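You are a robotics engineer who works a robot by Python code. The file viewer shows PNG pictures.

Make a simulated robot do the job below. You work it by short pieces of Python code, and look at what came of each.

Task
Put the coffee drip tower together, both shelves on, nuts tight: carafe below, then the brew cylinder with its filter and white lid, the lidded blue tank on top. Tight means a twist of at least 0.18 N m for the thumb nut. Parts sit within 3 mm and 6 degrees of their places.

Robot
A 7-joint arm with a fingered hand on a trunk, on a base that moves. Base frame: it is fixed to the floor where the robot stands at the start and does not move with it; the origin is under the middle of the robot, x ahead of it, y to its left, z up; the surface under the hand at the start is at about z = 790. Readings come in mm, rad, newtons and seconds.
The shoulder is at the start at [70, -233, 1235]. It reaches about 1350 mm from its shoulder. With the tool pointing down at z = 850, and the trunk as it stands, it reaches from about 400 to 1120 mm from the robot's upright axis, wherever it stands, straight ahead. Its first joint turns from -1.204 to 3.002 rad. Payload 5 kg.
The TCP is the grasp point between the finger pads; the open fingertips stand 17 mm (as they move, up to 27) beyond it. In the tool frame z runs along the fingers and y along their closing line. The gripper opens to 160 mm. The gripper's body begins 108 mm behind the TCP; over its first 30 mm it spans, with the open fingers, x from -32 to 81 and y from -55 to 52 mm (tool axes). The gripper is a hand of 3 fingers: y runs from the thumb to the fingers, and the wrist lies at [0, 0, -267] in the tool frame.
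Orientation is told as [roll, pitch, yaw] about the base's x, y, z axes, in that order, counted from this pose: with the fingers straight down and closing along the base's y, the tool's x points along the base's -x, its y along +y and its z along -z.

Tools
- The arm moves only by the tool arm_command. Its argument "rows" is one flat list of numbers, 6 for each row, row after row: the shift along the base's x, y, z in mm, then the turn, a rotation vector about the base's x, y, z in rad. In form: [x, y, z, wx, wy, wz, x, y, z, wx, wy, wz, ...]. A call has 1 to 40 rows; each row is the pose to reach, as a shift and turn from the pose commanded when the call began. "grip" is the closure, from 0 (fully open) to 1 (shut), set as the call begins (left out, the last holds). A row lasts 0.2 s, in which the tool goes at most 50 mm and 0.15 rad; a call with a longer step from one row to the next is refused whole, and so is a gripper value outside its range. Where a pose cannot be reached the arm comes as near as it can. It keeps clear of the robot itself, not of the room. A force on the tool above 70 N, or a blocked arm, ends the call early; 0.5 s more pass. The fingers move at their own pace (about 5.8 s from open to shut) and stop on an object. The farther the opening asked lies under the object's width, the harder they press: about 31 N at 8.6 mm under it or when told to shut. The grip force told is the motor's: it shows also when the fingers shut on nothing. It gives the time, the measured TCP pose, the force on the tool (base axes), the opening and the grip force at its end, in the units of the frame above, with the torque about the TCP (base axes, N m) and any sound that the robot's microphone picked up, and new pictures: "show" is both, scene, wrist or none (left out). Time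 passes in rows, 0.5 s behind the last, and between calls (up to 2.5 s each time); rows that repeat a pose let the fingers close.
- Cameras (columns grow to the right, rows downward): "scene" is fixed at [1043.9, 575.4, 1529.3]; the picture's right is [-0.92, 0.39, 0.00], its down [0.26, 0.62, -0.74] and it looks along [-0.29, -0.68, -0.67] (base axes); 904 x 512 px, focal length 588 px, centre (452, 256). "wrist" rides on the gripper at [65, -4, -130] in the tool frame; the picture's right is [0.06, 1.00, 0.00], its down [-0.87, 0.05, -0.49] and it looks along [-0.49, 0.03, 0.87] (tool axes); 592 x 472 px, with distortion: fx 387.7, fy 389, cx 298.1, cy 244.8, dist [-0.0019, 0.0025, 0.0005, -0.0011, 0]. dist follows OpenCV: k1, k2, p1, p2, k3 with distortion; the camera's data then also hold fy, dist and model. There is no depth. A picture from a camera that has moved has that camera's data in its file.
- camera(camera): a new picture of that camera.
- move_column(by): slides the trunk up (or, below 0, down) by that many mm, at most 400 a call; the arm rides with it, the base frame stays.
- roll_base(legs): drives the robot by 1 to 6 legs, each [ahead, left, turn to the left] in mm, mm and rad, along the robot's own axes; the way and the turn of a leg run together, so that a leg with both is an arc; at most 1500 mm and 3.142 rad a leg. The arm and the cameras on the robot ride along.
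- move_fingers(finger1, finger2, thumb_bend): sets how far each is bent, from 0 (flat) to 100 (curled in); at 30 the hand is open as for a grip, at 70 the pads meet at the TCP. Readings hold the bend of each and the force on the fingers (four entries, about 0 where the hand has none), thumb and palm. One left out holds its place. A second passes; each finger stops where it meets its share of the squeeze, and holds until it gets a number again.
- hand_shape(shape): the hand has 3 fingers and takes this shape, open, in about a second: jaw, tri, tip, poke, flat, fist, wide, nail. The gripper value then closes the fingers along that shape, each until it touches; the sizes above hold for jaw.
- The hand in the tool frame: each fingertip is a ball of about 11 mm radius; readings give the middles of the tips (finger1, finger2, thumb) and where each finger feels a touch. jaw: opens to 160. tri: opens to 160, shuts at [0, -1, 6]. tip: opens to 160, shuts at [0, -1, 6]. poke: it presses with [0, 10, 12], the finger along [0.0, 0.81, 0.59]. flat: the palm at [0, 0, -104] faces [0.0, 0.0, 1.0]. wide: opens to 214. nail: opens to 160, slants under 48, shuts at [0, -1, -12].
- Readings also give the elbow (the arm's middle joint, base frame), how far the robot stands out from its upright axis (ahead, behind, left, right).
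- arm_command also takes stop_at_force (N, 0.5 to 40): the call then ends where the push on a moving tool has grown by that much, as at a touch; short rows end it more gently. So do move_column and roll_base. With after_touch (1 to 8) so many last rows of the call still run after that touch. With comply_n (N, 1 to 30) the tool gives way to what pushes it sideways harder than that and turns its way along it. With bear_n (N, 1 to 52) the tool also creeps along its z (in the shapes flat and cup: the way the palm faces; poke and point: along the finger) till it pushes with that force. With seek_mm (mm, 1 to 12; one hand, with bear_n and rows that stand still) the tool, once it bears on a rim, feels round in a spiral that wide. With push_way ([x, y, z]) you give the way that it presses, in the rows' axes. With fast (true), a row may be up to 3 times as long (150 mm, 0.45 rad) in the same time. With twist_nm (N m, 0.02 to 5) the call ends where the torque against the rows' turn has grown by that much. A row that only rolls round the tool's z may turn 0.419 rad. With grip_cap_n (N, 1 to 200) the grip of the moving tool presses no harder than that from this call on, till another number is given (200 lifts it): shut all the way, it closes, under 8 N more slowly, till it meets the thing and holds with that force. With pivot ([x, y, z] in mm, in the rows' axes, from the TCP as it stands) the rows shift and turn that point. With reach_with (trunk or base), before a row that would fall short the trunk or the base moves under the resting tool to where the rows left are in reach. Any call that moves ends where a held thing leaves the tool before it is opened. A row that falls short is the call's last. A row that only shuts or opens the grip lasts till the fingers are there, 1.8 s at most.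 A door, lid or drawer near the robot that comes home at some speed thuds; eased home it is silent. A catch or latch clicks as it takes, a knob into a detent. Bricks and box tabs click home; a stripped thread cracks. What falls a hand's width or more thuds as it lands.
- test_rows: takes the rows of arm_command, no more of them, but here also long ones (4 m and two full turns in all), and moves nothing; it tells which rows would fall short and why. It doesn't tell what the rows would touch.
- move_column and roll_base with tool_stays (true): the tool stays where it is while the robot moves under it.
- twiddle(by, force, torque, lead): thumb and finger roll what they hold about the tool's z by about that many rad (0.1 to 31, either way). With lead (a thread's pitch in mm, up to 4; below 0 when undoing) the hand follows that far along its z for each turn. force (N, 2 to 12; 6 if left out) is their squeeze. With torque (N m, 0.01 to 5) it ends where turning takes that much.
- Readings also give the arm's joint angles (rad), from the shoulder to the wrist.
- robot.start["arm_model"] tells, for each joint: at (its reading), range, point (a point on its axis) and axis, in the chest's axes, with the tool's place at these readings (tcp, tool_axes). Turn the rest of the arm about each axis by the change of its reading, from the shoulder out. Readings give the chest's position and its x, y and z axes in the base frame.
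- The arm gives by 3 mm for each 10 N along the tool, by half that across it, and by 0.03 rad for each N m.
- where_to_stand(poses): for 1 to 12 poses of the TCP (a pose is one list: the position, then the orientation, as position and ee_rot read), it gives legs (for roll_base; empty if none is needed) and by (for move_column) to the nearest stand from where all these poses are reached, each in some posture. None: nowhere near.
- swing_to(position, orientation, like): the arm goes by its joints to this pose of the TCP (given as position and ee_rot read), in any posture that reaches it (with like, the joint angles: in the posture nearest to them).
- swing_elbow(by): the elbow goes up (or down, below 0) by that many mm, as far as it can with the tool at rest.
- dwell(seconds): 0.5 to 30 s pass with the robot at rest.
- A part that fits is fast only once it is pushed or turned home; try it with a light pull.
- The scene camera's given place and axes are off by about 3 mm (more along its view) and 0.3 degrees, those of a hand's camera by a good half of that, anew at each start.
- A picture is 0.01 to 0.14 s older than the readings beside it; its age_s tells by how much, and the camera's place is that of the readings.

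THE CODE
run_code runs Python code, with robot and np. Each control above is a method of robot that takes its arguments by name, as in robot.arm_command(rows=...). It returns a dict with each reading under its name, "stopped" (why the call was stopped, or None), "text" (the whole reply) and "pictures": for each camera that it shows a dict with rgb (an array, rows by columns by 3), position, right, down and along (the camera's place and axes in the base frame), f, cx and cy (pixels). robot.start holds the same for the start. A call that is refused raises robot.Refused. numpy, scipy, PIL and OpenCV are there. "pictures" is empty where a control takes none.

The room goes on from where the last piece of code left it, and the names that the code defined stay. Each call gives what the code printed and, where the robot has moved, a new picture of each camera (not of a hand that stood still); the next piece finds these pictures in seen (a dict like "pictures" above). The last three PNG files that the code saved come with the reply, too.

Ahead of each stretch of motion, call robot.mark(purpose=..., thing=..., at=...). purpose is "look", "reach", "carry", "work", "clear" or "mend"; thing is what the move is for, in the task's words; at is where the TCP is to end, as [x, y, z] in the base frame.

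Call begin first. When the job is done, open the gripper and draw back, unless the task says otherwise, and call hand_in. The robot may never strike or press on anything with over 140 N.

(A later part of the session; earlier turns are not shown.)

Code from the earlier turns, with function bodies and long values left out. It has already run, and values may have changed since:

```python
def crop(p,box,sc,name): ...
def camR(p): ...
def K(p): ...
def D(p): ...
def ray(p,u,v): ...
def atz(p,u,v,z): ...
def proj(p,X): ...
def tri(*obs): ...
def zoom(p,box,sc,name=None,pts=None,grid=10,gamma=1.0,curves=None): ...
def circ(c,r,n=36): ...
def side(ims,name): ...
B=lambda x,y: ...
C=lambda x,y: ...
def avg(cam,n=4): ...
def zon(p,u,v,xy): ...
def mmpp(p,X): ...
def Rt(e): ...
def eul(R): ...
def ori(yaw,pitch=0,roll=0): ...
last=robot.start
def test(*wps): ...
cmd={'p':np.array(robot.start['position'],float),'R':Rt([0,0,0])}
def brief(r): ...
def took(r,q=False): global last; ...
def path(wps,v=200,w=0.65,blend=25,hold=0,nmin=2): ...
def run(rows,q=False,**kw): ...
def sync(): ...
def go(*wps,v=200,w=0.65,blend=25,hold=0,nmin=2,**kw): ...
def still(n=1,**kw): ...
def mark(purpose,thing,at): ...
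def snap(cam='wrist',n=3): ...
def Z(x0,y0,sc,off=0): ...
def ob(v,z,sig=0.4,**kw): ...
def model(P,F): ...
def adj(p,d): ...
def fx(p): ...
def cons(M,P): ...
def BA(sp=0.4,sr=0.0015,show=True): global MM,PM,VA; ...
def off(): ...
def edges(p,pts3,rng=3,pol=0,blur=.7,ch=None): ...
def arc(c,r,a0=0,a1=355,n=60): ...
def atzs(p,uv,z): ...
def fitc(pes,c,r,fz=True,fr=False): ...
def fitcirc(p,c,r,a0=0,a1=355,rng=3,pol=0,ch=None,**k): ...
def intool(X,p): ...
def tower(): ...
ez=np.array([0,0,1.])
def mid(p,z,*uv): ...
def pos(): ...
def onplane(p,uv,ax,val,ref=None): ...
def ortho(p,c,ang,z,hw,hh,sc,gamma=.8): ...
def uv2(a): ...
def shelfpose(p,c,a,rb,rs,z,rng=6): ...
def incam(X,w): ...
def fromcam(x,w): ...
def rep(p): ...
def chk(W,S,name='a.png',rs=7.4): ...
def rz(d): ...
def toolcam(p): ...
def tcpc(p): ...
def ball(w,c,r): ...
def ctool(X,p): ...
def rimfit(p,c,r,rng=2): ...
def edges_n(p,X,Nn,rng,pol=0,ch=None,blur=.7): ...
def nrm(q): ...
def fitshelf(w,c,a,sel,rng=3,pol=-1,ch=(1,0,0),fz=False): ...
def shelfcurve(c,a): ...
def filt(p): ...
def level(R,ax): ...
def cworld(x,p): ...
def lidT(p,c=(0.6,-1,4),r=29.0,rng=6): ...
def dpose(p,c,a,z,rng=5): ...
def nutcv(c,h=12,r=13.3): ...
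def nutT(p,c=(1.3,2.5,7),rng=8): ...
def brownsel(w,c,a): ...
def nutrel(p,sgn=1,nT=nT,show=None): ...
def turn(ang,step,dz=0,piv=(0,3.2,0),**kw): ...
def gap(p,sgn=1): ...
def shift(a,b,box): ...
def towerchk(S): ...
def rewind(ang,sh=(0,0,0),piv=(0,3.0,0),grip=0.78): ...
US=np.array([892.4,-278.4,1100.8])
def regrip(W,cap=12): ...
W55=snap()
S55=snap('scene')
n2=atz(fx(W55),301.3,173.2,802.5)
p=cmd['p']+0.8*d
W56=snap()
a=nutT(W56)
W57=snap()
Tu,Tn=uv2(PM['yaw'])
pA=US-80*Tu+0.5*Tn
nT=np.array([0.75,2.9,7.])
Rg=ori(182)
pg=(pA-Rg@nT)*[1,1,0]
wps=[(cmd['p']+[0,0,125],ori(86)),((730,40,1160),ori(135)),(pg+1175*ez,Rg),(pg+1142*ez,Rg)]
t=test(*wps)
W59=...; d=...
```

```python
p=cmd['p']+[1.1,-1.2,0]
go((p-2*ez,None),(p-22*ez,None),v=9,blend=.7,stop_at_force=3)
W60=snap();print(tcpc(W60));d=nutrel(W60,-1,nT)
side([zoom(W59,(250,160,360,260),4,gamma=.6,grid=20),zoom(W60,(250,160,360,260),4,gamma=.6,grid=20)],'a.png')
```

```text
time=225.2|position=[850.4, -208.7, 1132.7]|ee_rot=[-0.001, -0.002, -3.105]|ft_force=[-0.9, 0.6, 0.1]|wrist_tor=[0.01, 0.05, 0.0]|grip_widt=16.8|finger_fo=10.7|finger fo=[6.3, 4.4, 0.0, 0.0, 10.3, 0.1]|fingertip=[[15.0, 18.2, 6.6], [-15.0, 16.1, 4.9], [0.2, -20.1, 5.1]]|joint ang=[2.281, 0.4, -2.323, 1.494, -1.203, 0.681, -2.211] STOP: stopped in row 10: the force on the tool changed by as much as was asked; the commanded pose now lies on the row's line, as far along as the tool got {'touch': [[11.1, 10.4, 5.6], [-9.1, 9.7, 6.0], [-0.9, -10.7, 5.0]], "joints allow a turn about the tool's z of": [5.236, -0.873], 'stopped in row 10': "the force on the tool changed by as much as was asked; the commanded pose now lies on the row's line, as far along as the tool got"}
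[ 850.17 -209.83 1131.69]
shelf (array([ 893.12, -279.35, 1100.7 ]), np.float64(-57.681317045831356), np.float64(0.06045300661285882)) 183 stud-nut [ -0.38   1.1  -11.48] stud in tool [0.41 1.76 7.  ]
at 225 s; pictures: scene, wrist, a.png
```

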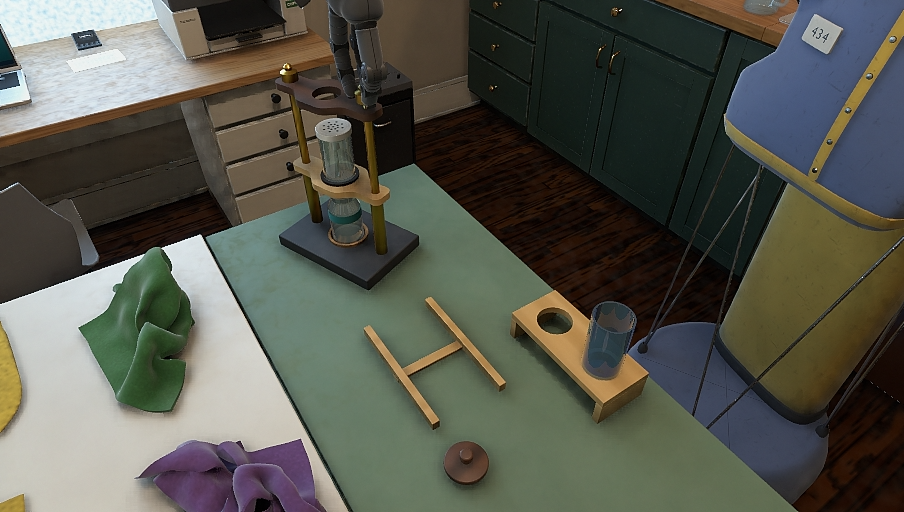

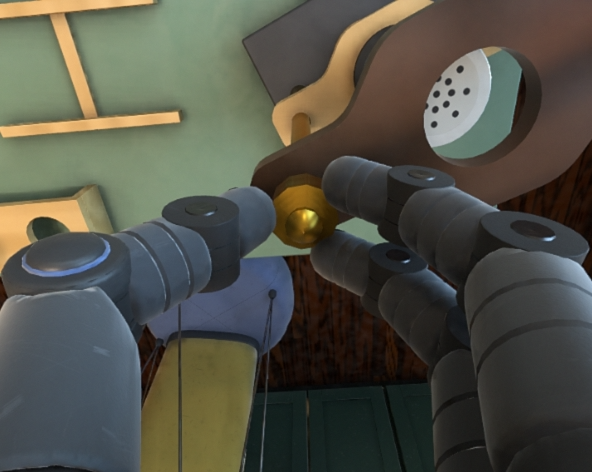

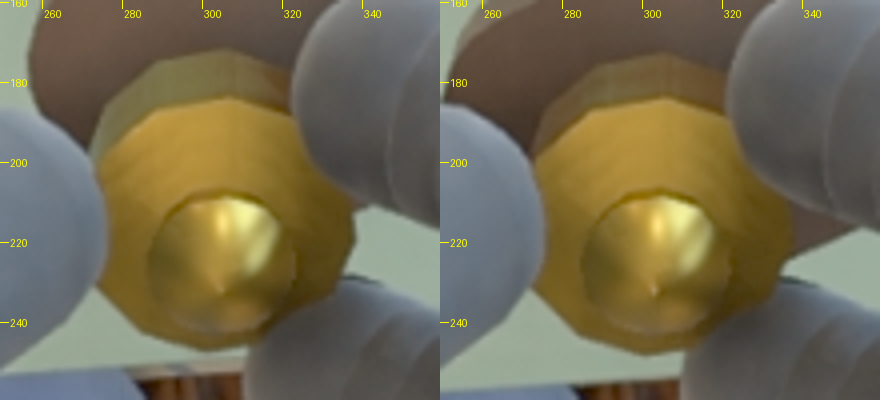

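```python
p=cmd['p']+[-0.4,0.9,0]
go((p,None),(p-11*ez,None),v=7,blend=.3,stop_at_force=4)
W61=snap();print(tcpc(W61));d=nutrel(W61,-1,nT)
```

```text
time=227.8|position=[848.1, -209.6, 1125.1]|ee_rot=[-0.001, -0.002, -3.105]|ft_force=[-0.8, -2.7, 1.2]|wrist_tor=[-0.01, 0.07, -0.01]|grip_widt=15.2|finger_fo=10.7|finger fo=[7.1, 4.6, 0.0, 0.0, 9.0, 0.1]|fingertip=[[15.3, 19.4, 6.7], [-15.0, 17.1, 6.5], [0.2, -20.1, 5.1]]|joint ang=[2.274, 0.405, -2.32, 1.504, -1.199, 0.668, -2.201] STOP: stopped in row 10: the force on the tool changed by as much as was asked; the commanded pose now lies on the row's line, as far along as the tool got {'touch': [[11.0, 11.8, 6.0], [-9.5, 10.6, 7.6], [-0.8, -10.2, 4.8]], "joints allow a turn about the tool's z of": [5.236, -0.873], 'stopped in row 10': "the force on the tool changed by as much as was asked; the commanded pose now lies on the row's line, as far along as the tool got"}
[ 847.79 -209.35 1125.65]
shelf (array([ 892.64, -279.12, 1101.82]), np.float64(-57.78811070594633), np.float64(0.09473688076707429)) 170 stud-nut [ 1.66  0.96 -4.33] stud in tool [2.44 2.   7.  ]
at 228 s; pictures: scene, wrist
```

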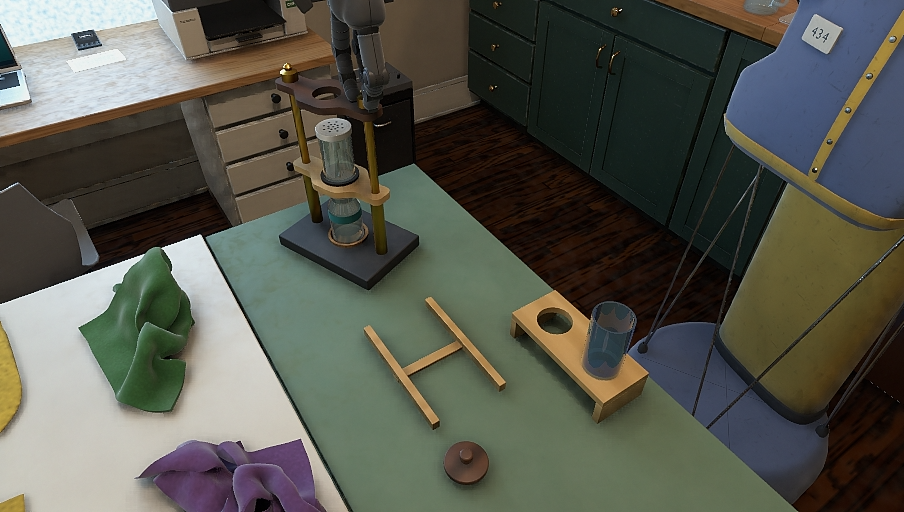

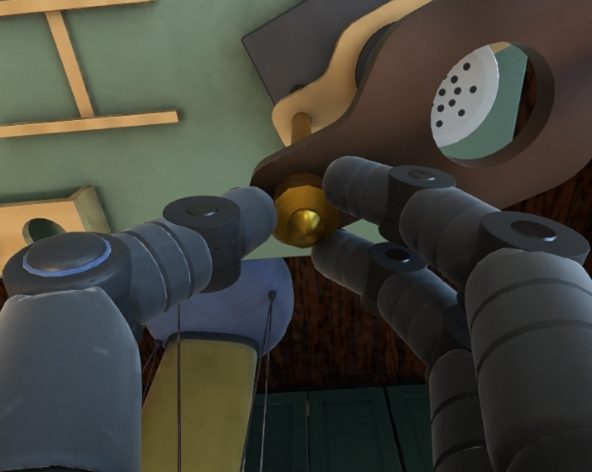

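```python
mark('work','thumb nut',pA*[1,1,0]+1120*ez)
turn(4.6,0.14,piv=(0,2.4,0),bear_n=2.5,twist_nm=0.2)
W62=snap();S62=snap('scene');towerchk(S62);d=nutrel(W62,-1,nT)
zoom(S62,(340,70,390,125),8,'a.png',gamma=.7)
```

```text
time=234.8|position=[846.6, -211.9, 1121.9]|ee_rot=[-0.001, -0.006, -1.424]|ft_force=[1.3, -3.7, 2.8]|wrist_tor=[-0.03, 0.01, -0.02]|grip_widt=16.4|finger_fo=11.0|finger fo=[6.3, 5.8, 0.0, 0.0, 9.4, 0.0]|fingertip=[[14.1, 17.9, 6.5], [-15.0, 16.1, 5.4], [0.2, -20.1, 5.1]]|joint ang=[2.11, 0.494, -2.007, 1.457, -1.482, 0.485, 2.302] STOP: None {'touch': [[11.2, 11.4, 6.4], [-10.4, 10.0, 6.0], [-1.3, -10.9, 5.0]], "joints allow a turn about the tool's z of": [0.698, -5.411]}
turned 4.503
c3 [0.1  1.04] 0.994
c2 [1.41 0.34] 0.938
c1 [ 0.55 -0.03] 0.99
postA [0.98 0.75] 0.959
shelf (array([ 892.6 , -277.36, 1100.85]), np.float64(-57.54076546779913), np.float64(0.1855676800702747)) 90 stud-nut [ 0.55  0.7  -2.79] stud in tool [1.32 3.55 7.  ]
at 235 s; pictures: scene, wrist, a.png
```

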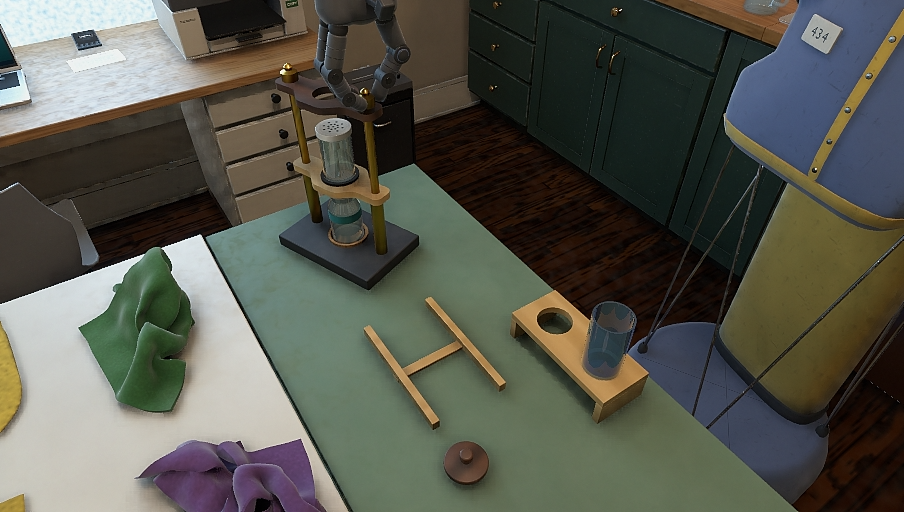

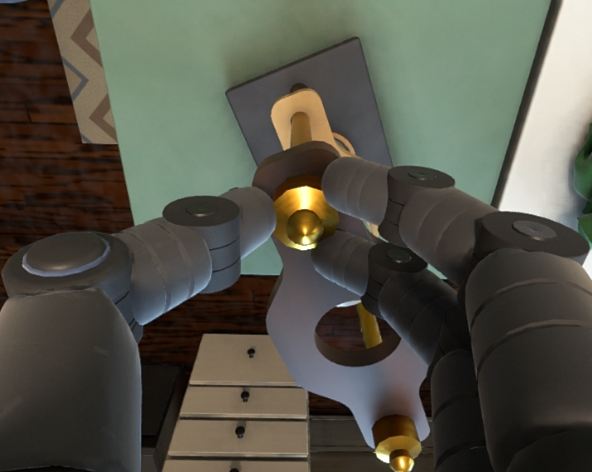

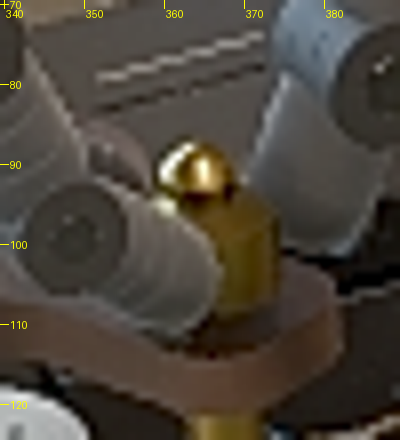

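```python
def stroke(back,fwd,dz=-0.5):
    global Wk,Sk
    f=np.array(last['ft_force']);rewind(back,(f[0]*.15,f[1]*.15,0),piv=(0,2.4,0));Wk=snap();a=nutT(Wk);print(a)
    if abs(a[1]-13.3)>.6 or np.abs(a[0][:2]-[.9,3.1]).max()>3.5: print('check');return False
    regrip(Wk);turn(fwd,0.14,dz=dz,piv=(0,2.5,0),twist_nm=0.2);Sk=snap('scene');print(shift(S55,Sk,(352,268,380,296)));return not last['stopped']
stroke(4.9,4.8)
side([zoom(S62,(340,70,390,125),8,gamma=.7),zoom(Sk,(340,70,390,125),8,gamma=.7)],'a.png')
```

```text
time=241.1|position=[848.2, -207.8, 1120.5]|ee_rot=[-0.007, 0.002, -2.802]|ft_force=[-0.9, -0.9, 2.2]|wrist_tor=[-0.06, -0.01, -0.03]|grip_widt=35.6|finger_fo=0.1|finger fo=[1.6, 0.1, 0.0, 0.0, 0.1, 0.1]|fingertip=[[15.7, 28.1, 5.8], [-16.0, 28.6, 5.9], [0.4, -29.0, 5.2]]|joint ang=[2.384, 0.305, -2.569, 1.552, -0.894, 0.787, -2.361] STOP: None {'touch': [[12.5, 26.8, 19.3], None, None], "joints allow a turn about the tool's z of": [5.585, -0.524]}
(array([-1.52,  3.22,  7.  ]), np.float64(13.66), 0.23)
nut [-1.52  3.22  7.  ] trim [-1.69 -0.05]
time=250.3|position=[845.6, -214.0, 1120.3]|ee_rot=[-0.002, -0.004, -1.322]|ft_force=[0.9, -5.9, -1.5]|wrist_tor=[0.04, -0.02, 0.04]|grip_widt=16.7|finger_fo=12.3|finger fo=[10.4, 5.9, 0.0, 0.0, 11.0, 0.1]|fingertip=[[15.5, 18.0, 6.0], [-15.2, 16.7, 4.5], [0.4, -19.6, 4.9]]|joint ang=[2.225, 0.447, -2.224, 1.503, -1.295, 0.606, 2.264] STOP: None {'touch': [[11.2, 13.3, 9.9], [-8.7, 12.6, 5.3], [0.3, -9.6, 5.5]], "joints allow a turn about the tool's z of": [0.698, -5.411]}
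turned 4.643
(array([ 1.49, -0.56], dtype=float32), 0.982)
at 250 s; pictures: scene, wrist, a.png
```

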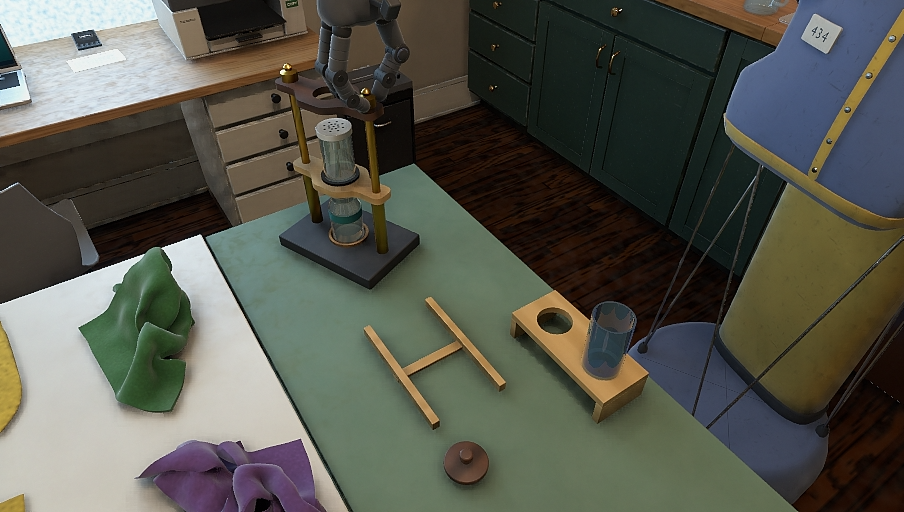

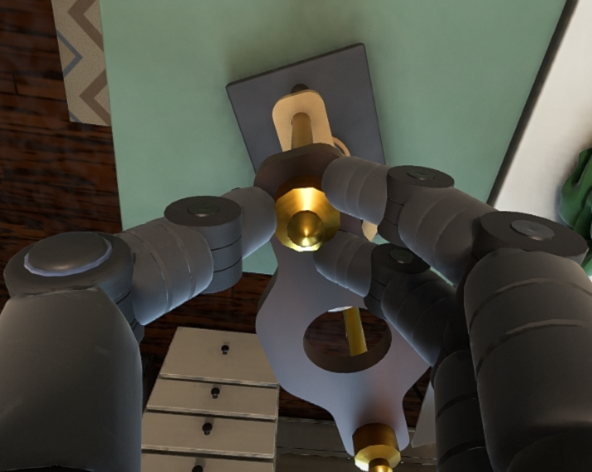

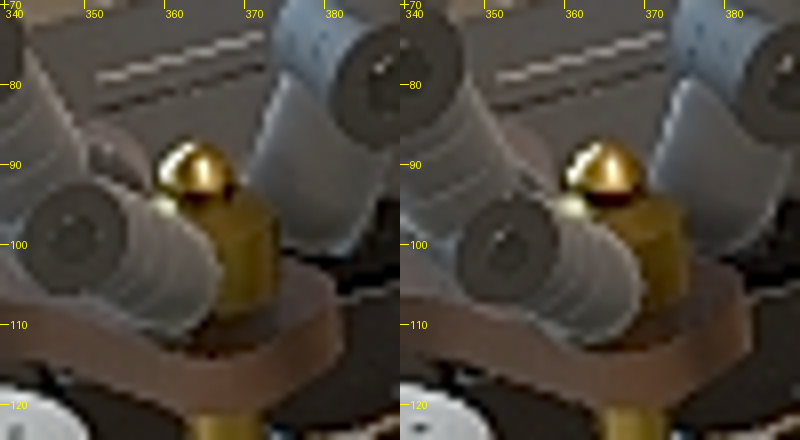

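```python
S63=Sk
rewind(4.3,(0.1,-1.0,2.0),piv=(0,2.4,0));W64=snap();S64=snap('scene');print(shift(S55,S64,(352,268,380,296)),shift(S55,S64,(270,225,295,252)),shift(S55,S64,(402,226,426,252)))
US=np.array([891.,-279.5,1100.8]);PM['yaw']=-56.7
gap(W64,-1);d=nutrel(W64,-1,nT,show='a.png')
```

```text
time=255.5|position=[847.2, -211.1, 1123.7]|ee_rot=[-0.007, 0.001, 2.984]|ft_force=[0.4, -0.6, 1.2]|wrist_tor=[0.0, 0.02, 0.01]|grip_widt=35.7|finger_fo=0.1|finger fo=[0.0, 0.0, 0.0, 0.0, 0.0, 0.1]|fingertip=[[15.7, 28.1, 6.7], [-14.9, 27.5, 6.0], [0.2, -28.1, 5.2]]|joint ang=[2.389, 0.309, -2.571, 1.557, -0.894, 0.785, -1.864] STOP: None {"joints allow a turn about the tool's z of": [5.061, -1.047]}
(array([ 1.52, -0.58], dtype=float32), 0.982) (array([0.21, 0.38], dtype=float32), 0.964) (array([ 0.5 , -0.78], dtype=float32), 0.946)
nut (array([0.28, 2.75, 7.  ]), np.float64(13.16), 0.44) stud in tool [ 1.88  2.14 22.94] rim over shelf [-0.04 -0.62 19.37]
shelf (array([ 892.34, -279.34, 1099.97]), np.float64(-56.69664325873882), np.float64(0.09669915237233025)) 173 stud-nut [ 1.24  0.61 -3.44] stud in tool [1.87 1.99 7.01]
at 256 s; pictures: scene, wrist, a.png
```

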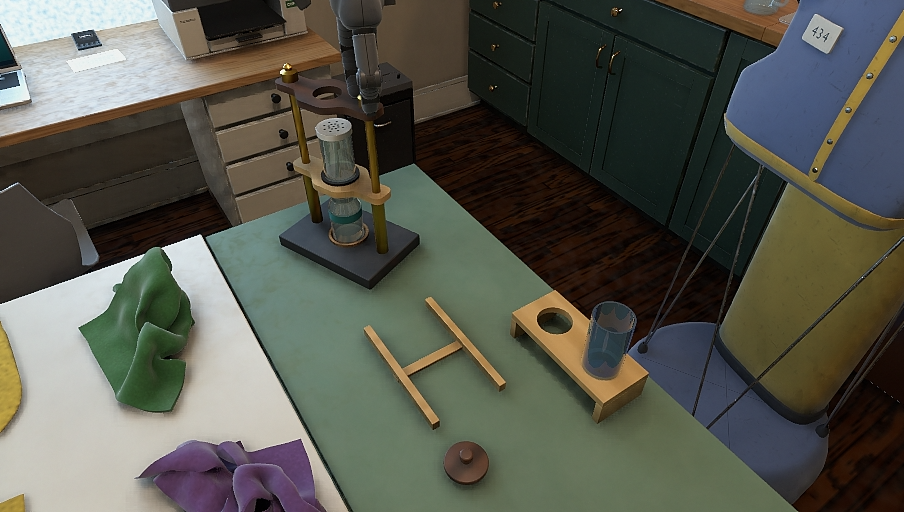

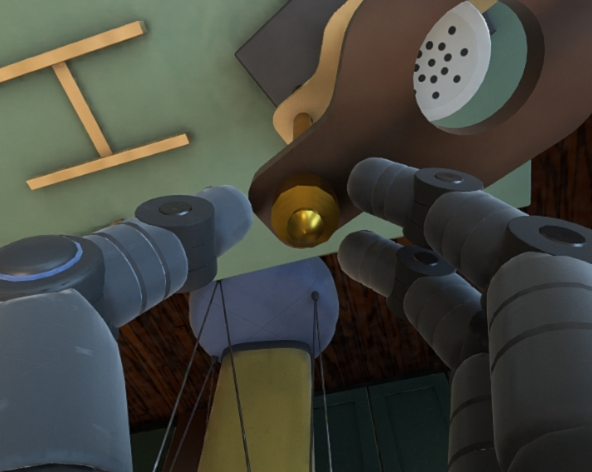

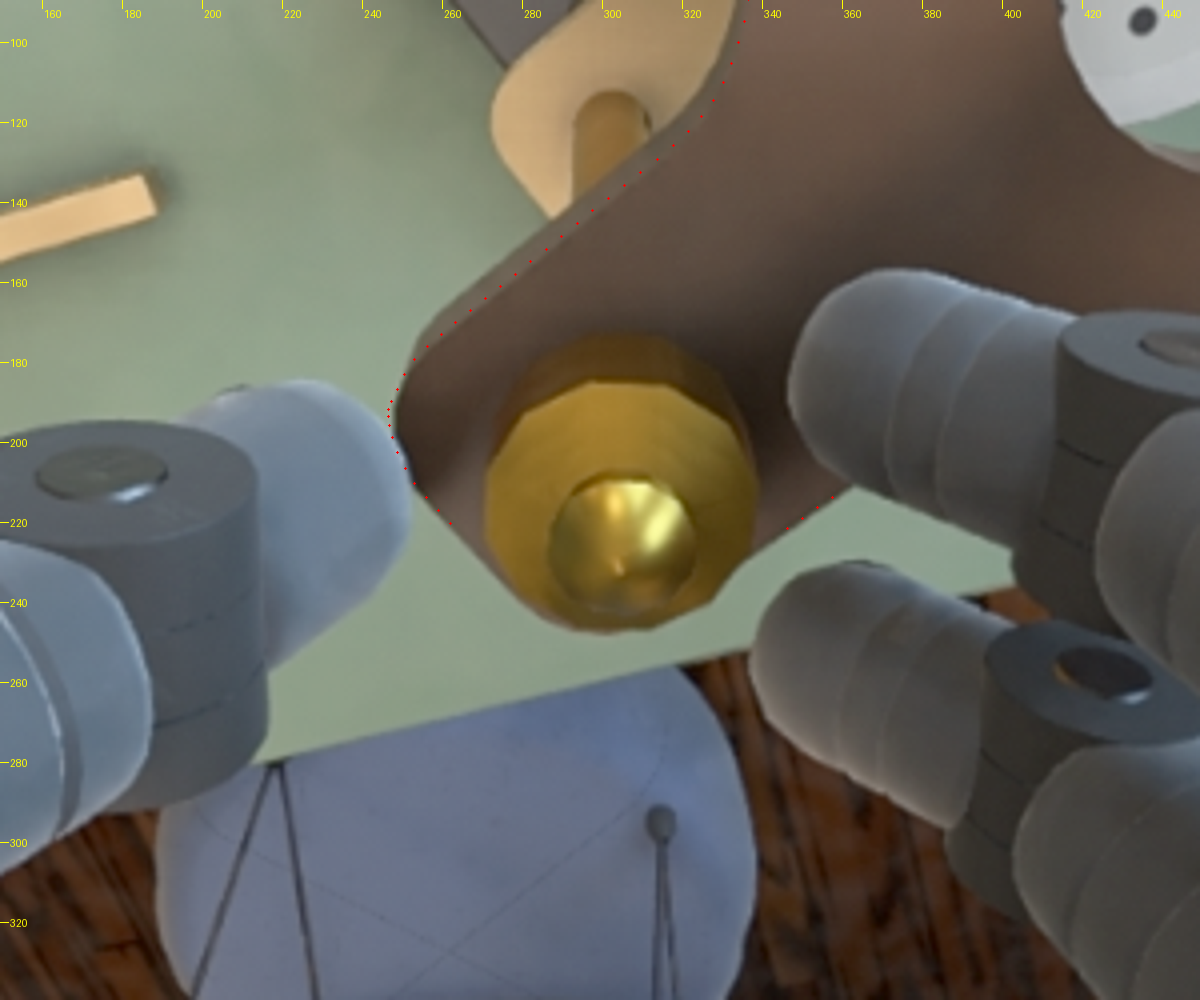

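```python
def turn(ang,step,dz=0,sh=(0,0),piv=(0,2.5,0),**kw):
    n=int(np.ceil(abs(ang)/step));rows=np.array([[sh[0]*i/n,sh[1]*i/n,dz*i/n,0,0,-ang*i/n] for i in range(1,n+1)])
    pv=cmd['R']@np.array(piv);j0=last['joint angles'][6]
    r=took(robot.arm_command(rows=[round(float(x),5) for x in rows.ravel()],pivot=[float(x) for x in pv],**kw));sync()
    print('turned',r['joint angles'][6]-j0);return r
still(1,grip=1,grip_cap_n=8)
turn(4.0,0.13,sh=(0.2,-0.8),twist_nm=0.2)
S65=snap('scene');print(shift(S64,S65,(352,268,380,296)))
side([zoom(S63,(340,70,390,125),8,gamma=.7),zoom(S65,(340,70,390,125),8,gamma=.7)],'a.png')
```

```text
time=257.0|position=[847.3, -211.2, 1123.2]|ee_rot=[-0.007, 0.001, 2.98]|ft_force=[-0.8, -0.1, -0.5]|wrist_tor=[-0.03, 0.02, 0.04]|grip_widt=18.5|finger_fo=6.2|finger fo=[1.5, 3.0, 0.0, 0.0, 4.0, 0.1]|fingertip=[[14.4, 18.8, 5.5], [-15.3, 18.6, 6.6], [-0.2, -20.7, 3.7]]|joint ang=[2.388, 0.307, -2.569, 1.557, -0.895, 0.787, -1.859] STOP: None {'mean force': [-0.21, -0.14, 0.24], 'touch': [[9.1, 12.9, 6.3], [-9.9, 12.2, 6.0], [2.8, -11.7, 4.2]], "joints allow a turn about the tool's z of": [5.061, -1.047]}
time=263.8|position=[846.7, -214.8, 1123.1]|ee_rot=[-0.005, 0.003, -1.023]|ft_force=[-2.3, -0.3, -0.2]|wrist_tor=[-0.05, 0.0, 0.05]|grip_widt=16.3|finger_fo=5.9|finger fo=[3.5, 2.9, 0.0, 0.1, 5.7, 0.0]|fingertip=[[14.4, 18.8, 5.5], [-15.7, 17.1, 7.2], [0.0, -21.1, 5.4]]|joint ang=[2.227, 0.445, -2.227, 1.494, -1.297, 0.614, 1.958] STOP: None {'touch': [[9.0, 13.2, 6.1], [-7.2, 12.1, 7.5], [1.4, -11.1, 4.8]], "joints allow a turn about the tool's z of": [1.047, -5.061]}
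turned 3.817
(array([-0.01,  0.01], dtype=float32), 0.999)
at 264 s; pictures: scene, wrist, a.png
```

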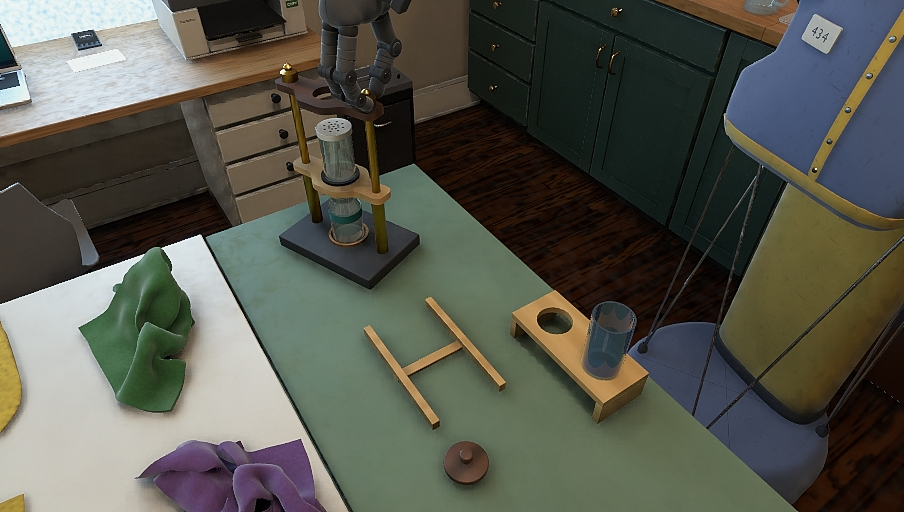

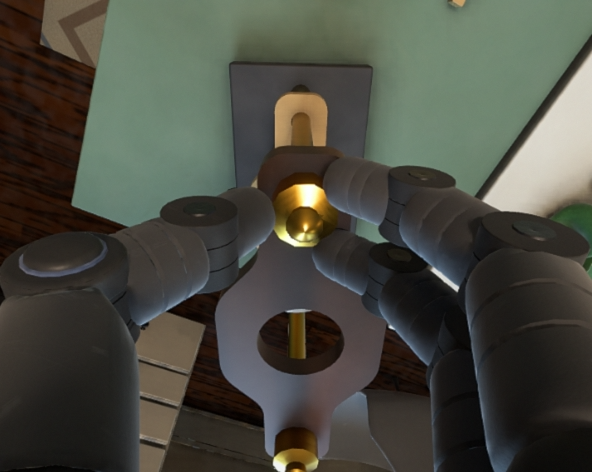

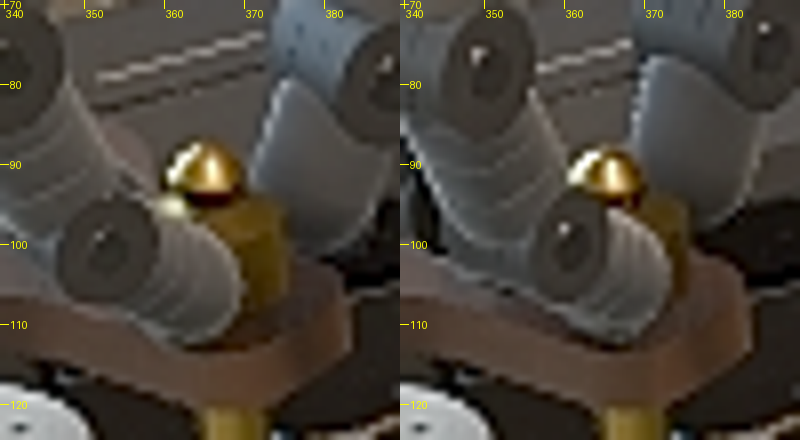

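```python
rewind(4.0,(-0.4,0.8,-0.7),piv=(0,2.4,0));W66=snap();a=nutT(W66);print(a);d=nutrel(W66,-1,nT)
if np.abs(a[0][:2]-[.9,2.8]).max()<2 and max(last['finger forces'])<.5:
    still(1,grip=1,grip_cap_n=10,q=True)
    turn(4.0,0.13,sh=(0,-0.8),twist_nm=0.17)
    S67=snap('scene');print(shift(S64,S67,(352,268,380,296)))
    side([zoom(S65,(340,70,390,125),8,gamma=.7),zoom(S67,(340,70,390,125),8,gamma=.7)],'a.png')
```

```text
time=268.0|position=[847.7, -210.3, 1122.7]|ee_rot=[-0.007, 0.002, 2.99]|ft_force=[0.1, -0.2, 0.6]|wrist_tor=[0.0, -0.02, 0.01]|grip_widt=34.8|finger_fo=0.0|finger fo=[0.0, 0.1, 0.0, 0.1, 0.0, 0.1]|fingertip=[[15.1, 28.0, 7.6], [-15.1, 29.1, 6.7], [-0.1, -30.1, 4.9]]|joint ang=[2.389, 0.309, -2.571, 1.557, -0.892, 0.784, -1.868] STOP: None {"joints allow a turn about the tool's z of": [5.061, -1.047]}
(array([-0.09,  2.89,  7.  ]), np.float64(13.3), 0.27)
shelf (array([ 891.28, -278.87, 1100.92]), np.float64(-56.571539301091285), np.float64(0.10106314876733322)) 175 stud-nut [ 0.39  0.64 -2.78] stud in tool [1.07 2.11 7.01]
time=276.5|position=[845.2, -213.7, 1121.0]|ee_rot=[0.002, -0.002, -1.021]|ft_force=[-2.2, 0.2, 0.4]|wrist_tor=[0.02, -0.01, 0.04]|grip_widt=14.9|finger_fo=8.5|finger fo=[4.0, 4.3, 0.0, 0.0, 8.5, 0.0]|fingertip=[[14.9, 18.4, 6.2], [-15.9, 18.1, 6.4], [0.2, -20.1, 5.0]]|joint ang=[2.225, 0.449, -2.22, 1.501, -1.295, 0.604, 1.962] STOP: None {'touch': [[9.9, 11.4, 5.4], [-9.2, 11.4, 6.9], [-0.4, -11.4, 5.4]], "joints allow a turn about the tool's z of": [1.047, -5.061]}
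turned 3.824
(array([-0.01,  0.02], dtype=float32), 0.999)
at 276 s; pictures: scene, wrist, a.png
```

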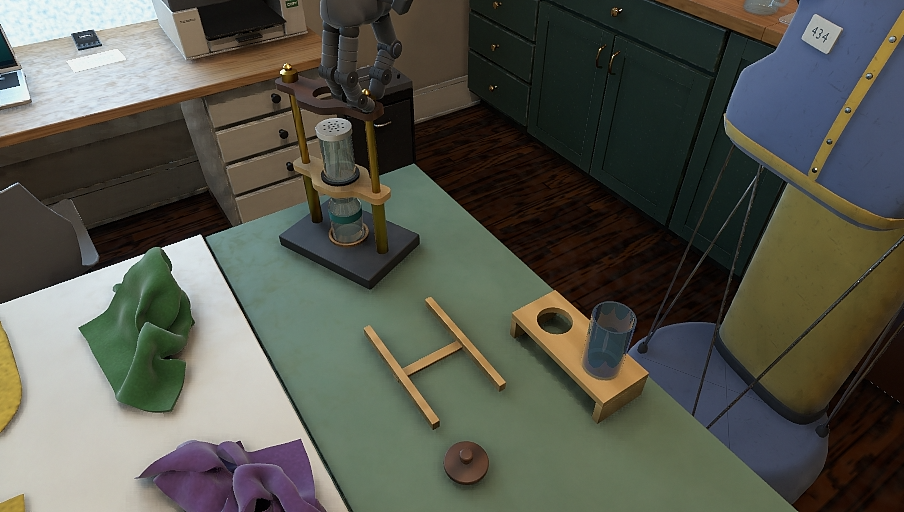

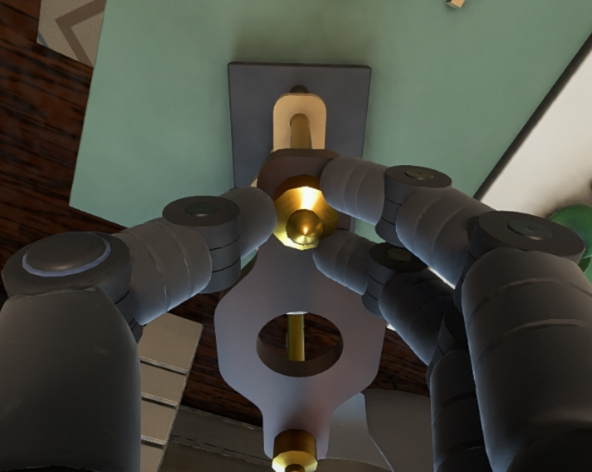

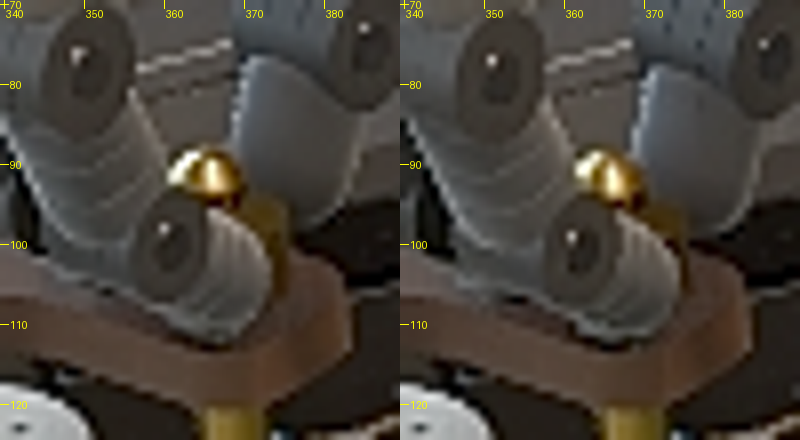

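```python
rewind(3.9,(0.1,0.6,0),piv=(0,2.4,0));W68=snap();a=nutT(W68);print(a);d=nutrel(W68,-1,nT)
if np.abs(a[0][:2]-[.9,2.8]).max()<2 and max(last['finger forces'])<.5:
    still(1,grip=1,grip_cap_n=12,q=True)
    turn(4.0,0.12,sh=(0,-0.8),twist_nm=0.18)
    W69=snap();S69=snap('scene');print(shift(S64,S69,(352,268,380,296)))
```

```text
time=280.8|position=[847.1, -211.3, 1123.4]|ee_rot=[-0.005, 0.0, 2.882]|ft_force=[0.5, -0.2, -0.5]|wrist_tor=[0.01, 0.04, 0.01]|grip_widt=34.8|finger_fo=0.0|finger fo=[0.0, 0.1, 0.0, 0.0, 0.0, 0.1]|fingertip=[[15.1, 28.2, 5.6], [-15.2, 28.1, 5.5], [-0.4, -28.8, 4.9]]|joint ang=[2.389, 0.307, -2.573, 1.557, -0.894, 0.787, -1.761] STOP: None {"joints allow a turn about the tool's z of": [4.887, -1.222]}
(array([0.81, 2.01, 7.  ]), np.float64(12.95), 0.31)
shelf (array([ 892.44, -278.79, 1099.88]), np.float64(-56.39068133852004), np.float64(0.11859757605996496)) 183 stud-nut [ 0.96  0.91 -3.69] stud in tool [1.44 1.69 7.01]
time=287.8|position=[848.0, -216.7, 1123.1]|ee_rot=[-0.001, -0.001, 0.276]|ft_force=[-2.2, 0.1, -0.2]|wrist_tor=[-0.03, 0.04, 0.11]|grip_widt=17.0|finger_fo=12.3|finger fo=[9.9, 5.6, 0.1, 0.0, 10.8, 0.0]|fingertip=[[14.9, 17.0, 6.2], [-15.3, 17.7, 5.4], [-0.6, -19.2, 4.3]]|joint ang=[2.204, 0.456, -2.189, 1.484, -1.328, 0.588, 0.644] STOP: stopped in row 23: the torque grew by the amount asked; the commanded pose is now the measured one {'touch': [[9.9, 11.1, 6.3], [-9.6, 11.3, 6.6], [1.8, -9.7, 6.2]], "joints allow a turn about the tool's z of": [2.269, -3.84], 'stopped in row 23': 'the torque grew by the amount asked; the commanded pose is now the measured one'}
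turned 2.402
(array([-0.  ,  0.02], dtype=float32), 0.999)
at 288 s; pictures: scene, wrist
```

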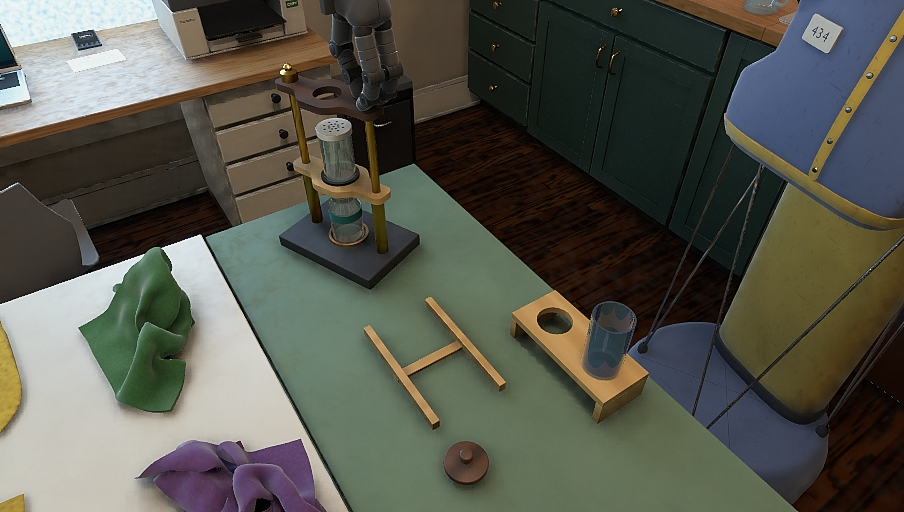

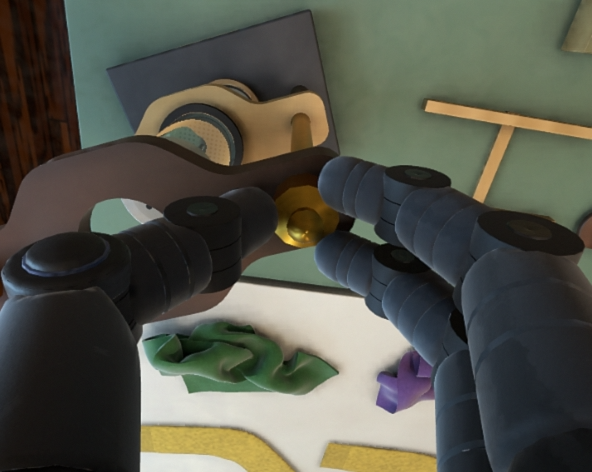

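```python
turn(0.6,0.035,twist_nm=0.19,grip=1,grip_cap_n=20)
W70=snap();S70=snap('scene');print(shift(S64,S70,(352,268,380,296)))
side([zoom(W69,(250,150,365,260),4,gamma=.6,grid=20),zoom(W70,(250,150,365,260),4,gamma=.6,grid=20)],'a.png')
```

```text
time=291.2|position=[846.8, -215.1, 1122.1]|ee_rot=[-0.001, -0.002, 0.069]|ft_force=[-0.7, -1.9, 0.3]|wrist_tor=[-0.08, 0.01, 0.24]|grip_widt=16.2|finger_fo=20.0|finger fo=[15.3, 9.1, 0.0, 0.0, 19.6, 0.0]|fingertip=[[14.6, 15.6, 5.4], [-15.6, 17.5, 5.5], [-0.6, -19.2, 4.3]]|joint ang=[2.22, 0.449, -2.217, 1.492, -1.304, 0.602, 0.862] STOP: stopped in row 8: the torque grew by the amount asked; the commanded pose is now the measured one {'touch': [[10.7, 10.8, 5.3], [-10.1, 11.4, 5.9], [0.9, -11.1, 5.9]], "joints allow a turn about the tool's z of": [2.094, -4.014], 'stopped in row 8': 'the torque grew by the amount asked; the commanded pose is now the measured one'}
turned 0.21799999999999997
(array([-0.01,  0.  ], dtype=float32), 0.999)
at 291 s; pictures: scene, wrist, a.png
```

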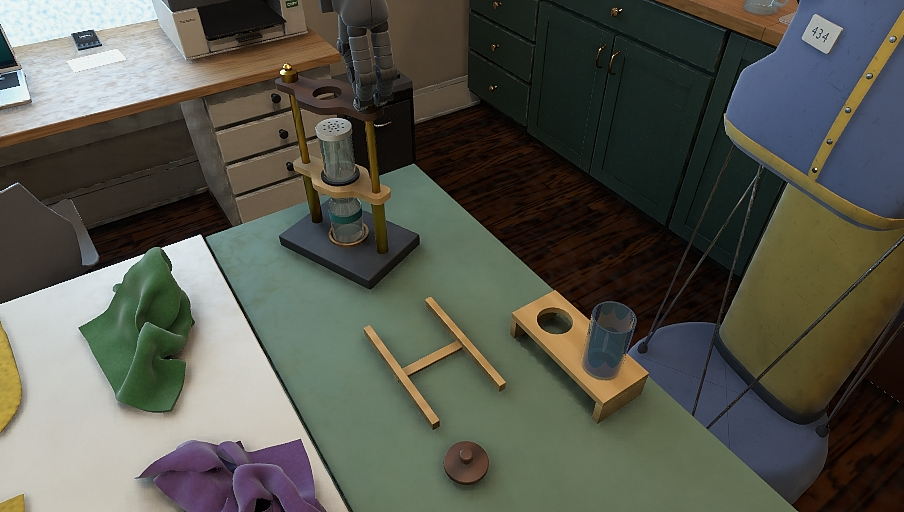

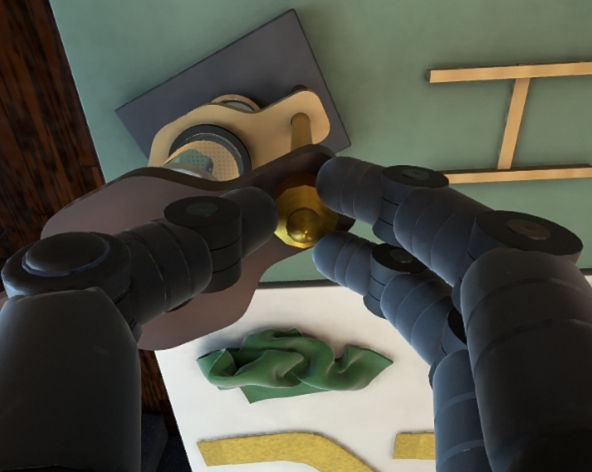

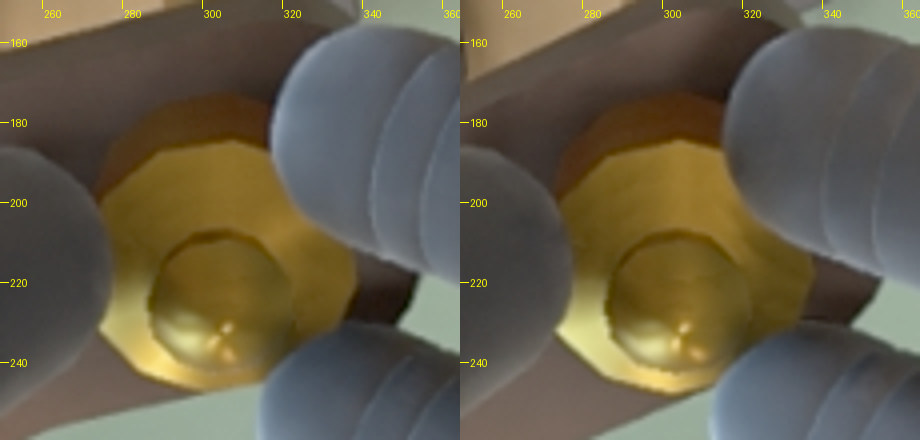

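```python
mark('clear','thumb nut',pos()+55*ez)
still(3,grip=0.77,q=True)
cmd['p']=(pos()+tcpc(W70))/2
tk=np.array([639.2,174.,940.]);Rc=ori(-35);g=tk-Rc@[1.2,0,0]
mark('reach','blue tank',g-12*ez)
go((cmd['p']+60*ez,None),(g+[12,-25,125],ori(-33)),(g+30*ez,Rc),v=190,blend=15,hold=2,grip=0.5)
W71=snap();S71=snap('scene');print(tcpc(W71))
side([zoom(fx(W71),(200,80,400,290),3.6,gamma=.8,curves=[circ(tk,29.2)],grid=20),zoom(fx(S71),(270,50,390,130),5.5,gamma=.7)],'a.png')
```

```text
time=296.9|position=[641.0, 174.3, 969.8]|ee_rot=[-0.005, 0.002, -0.623]|ft_force=[-0.3, 0.0, 0.8]|wrist_tor=[-0.01, -0.03, 0.0]|grip_widt=78.9|finger_fo=0.0|finger fo=[0.0, 0.0, 0.1, 0.0, 0.0, 0.0]|fingertip=[[15.0, 50.5, 6.4], [-14.6, 49.4, 5.8], [-0.1, -50.7, 5.4]]|joint ang=[2.021, 0.051, -1.941, 1.787, -1.141, 0.38, 2.354] STOP: None {'mean force': [0.08, -0.29, -0.3], "joints allow a turn about the tool's z of": [0.698, -4.712]}
[640.   172.97 969.92]
at 297 s; pictures: scene, wrist, a.png
```

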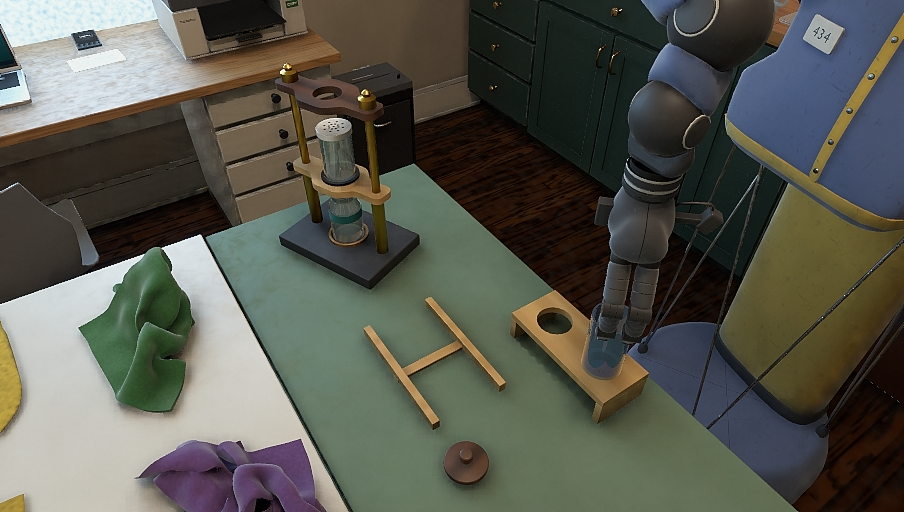

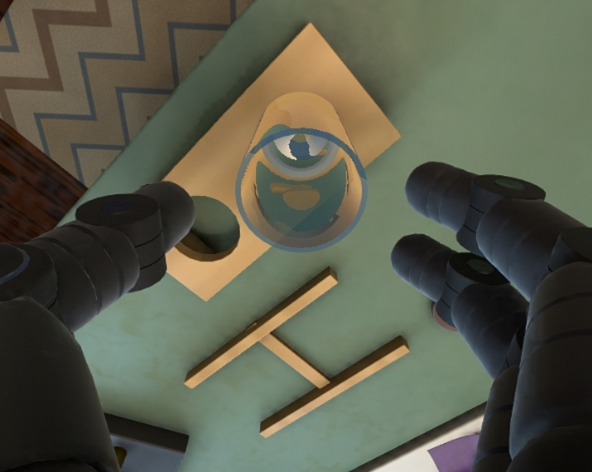

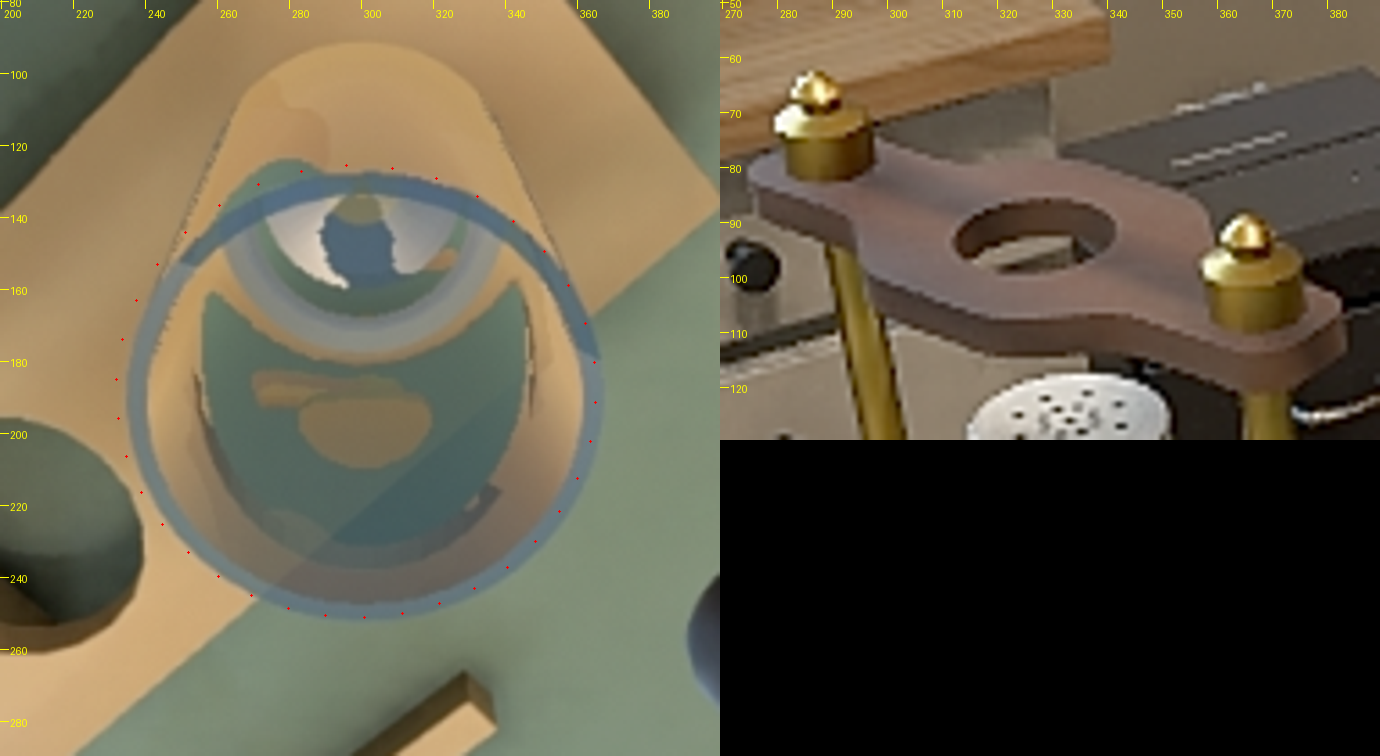

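```python
a=fitcirc(fx(W71),tk+[1.2,.6,0],29.2,rng=2.5,pol=-1,ch=(-.3,-.7,1));e=ctool(a[0],W71);print(a,e)
d=(a[0]-cworld([1.0,0,30],W71))*[1,1,0]*.8;print(d)
go((cmd['p']+d-12*ez,None),(cmd['p']+d-43*ez,None),v=50,blend=3,grip=0.56,hold=1)
W72=snap();a=fitcirc(fx(W72),a[0],a[1],rng=3.5,pol=-1,ch=(-.3,-.7,1));print(a,ctool(a[0],W72),tcpc(W72))
zoom(fx(W72),(190,80,410,320),3,'a.png',curves=[circ(*a[:2])],grid=20)
```

```text
(array([640.3 , 174.59, 940.  ]), np.float64(29.07), 0.11) [ 0.63  1.63 29.92]
[1.   0.89 0.  ]
time=298.7|position=[641.9, 174.1, 927.0]|ee_rot=[-0.005, 0.002, -0.623]|ft_force=[0.0, 0.1, 0.8]|wrist_tor=[-0.04, -0.01, 0.01]|grip_widt=70.3|finger_fo=0.0|finger fo=[0.0, 0.0, 0.1, 0.1, 0.0, 0.0]|fingertip=[[15.0, 44.9, 6.2], [-15.0, 45.7, 5.7], [-0.3, -47.1, 5.2]]|joint ang=[1.97, 0.035, -1.974, 1.777, -1.114, 0.328, 2.356] STOP: None {"joints allow a turn about the tool's z of": [0.698, -4.538]}
(array([640.48, 174.84, 940.  ]), np.float64(29.45), 0.11) [  1.02  -1.42 -12.54] [642.08 175.39 927.46]
at 299 s; pictures: scene, wrist, a.png
```

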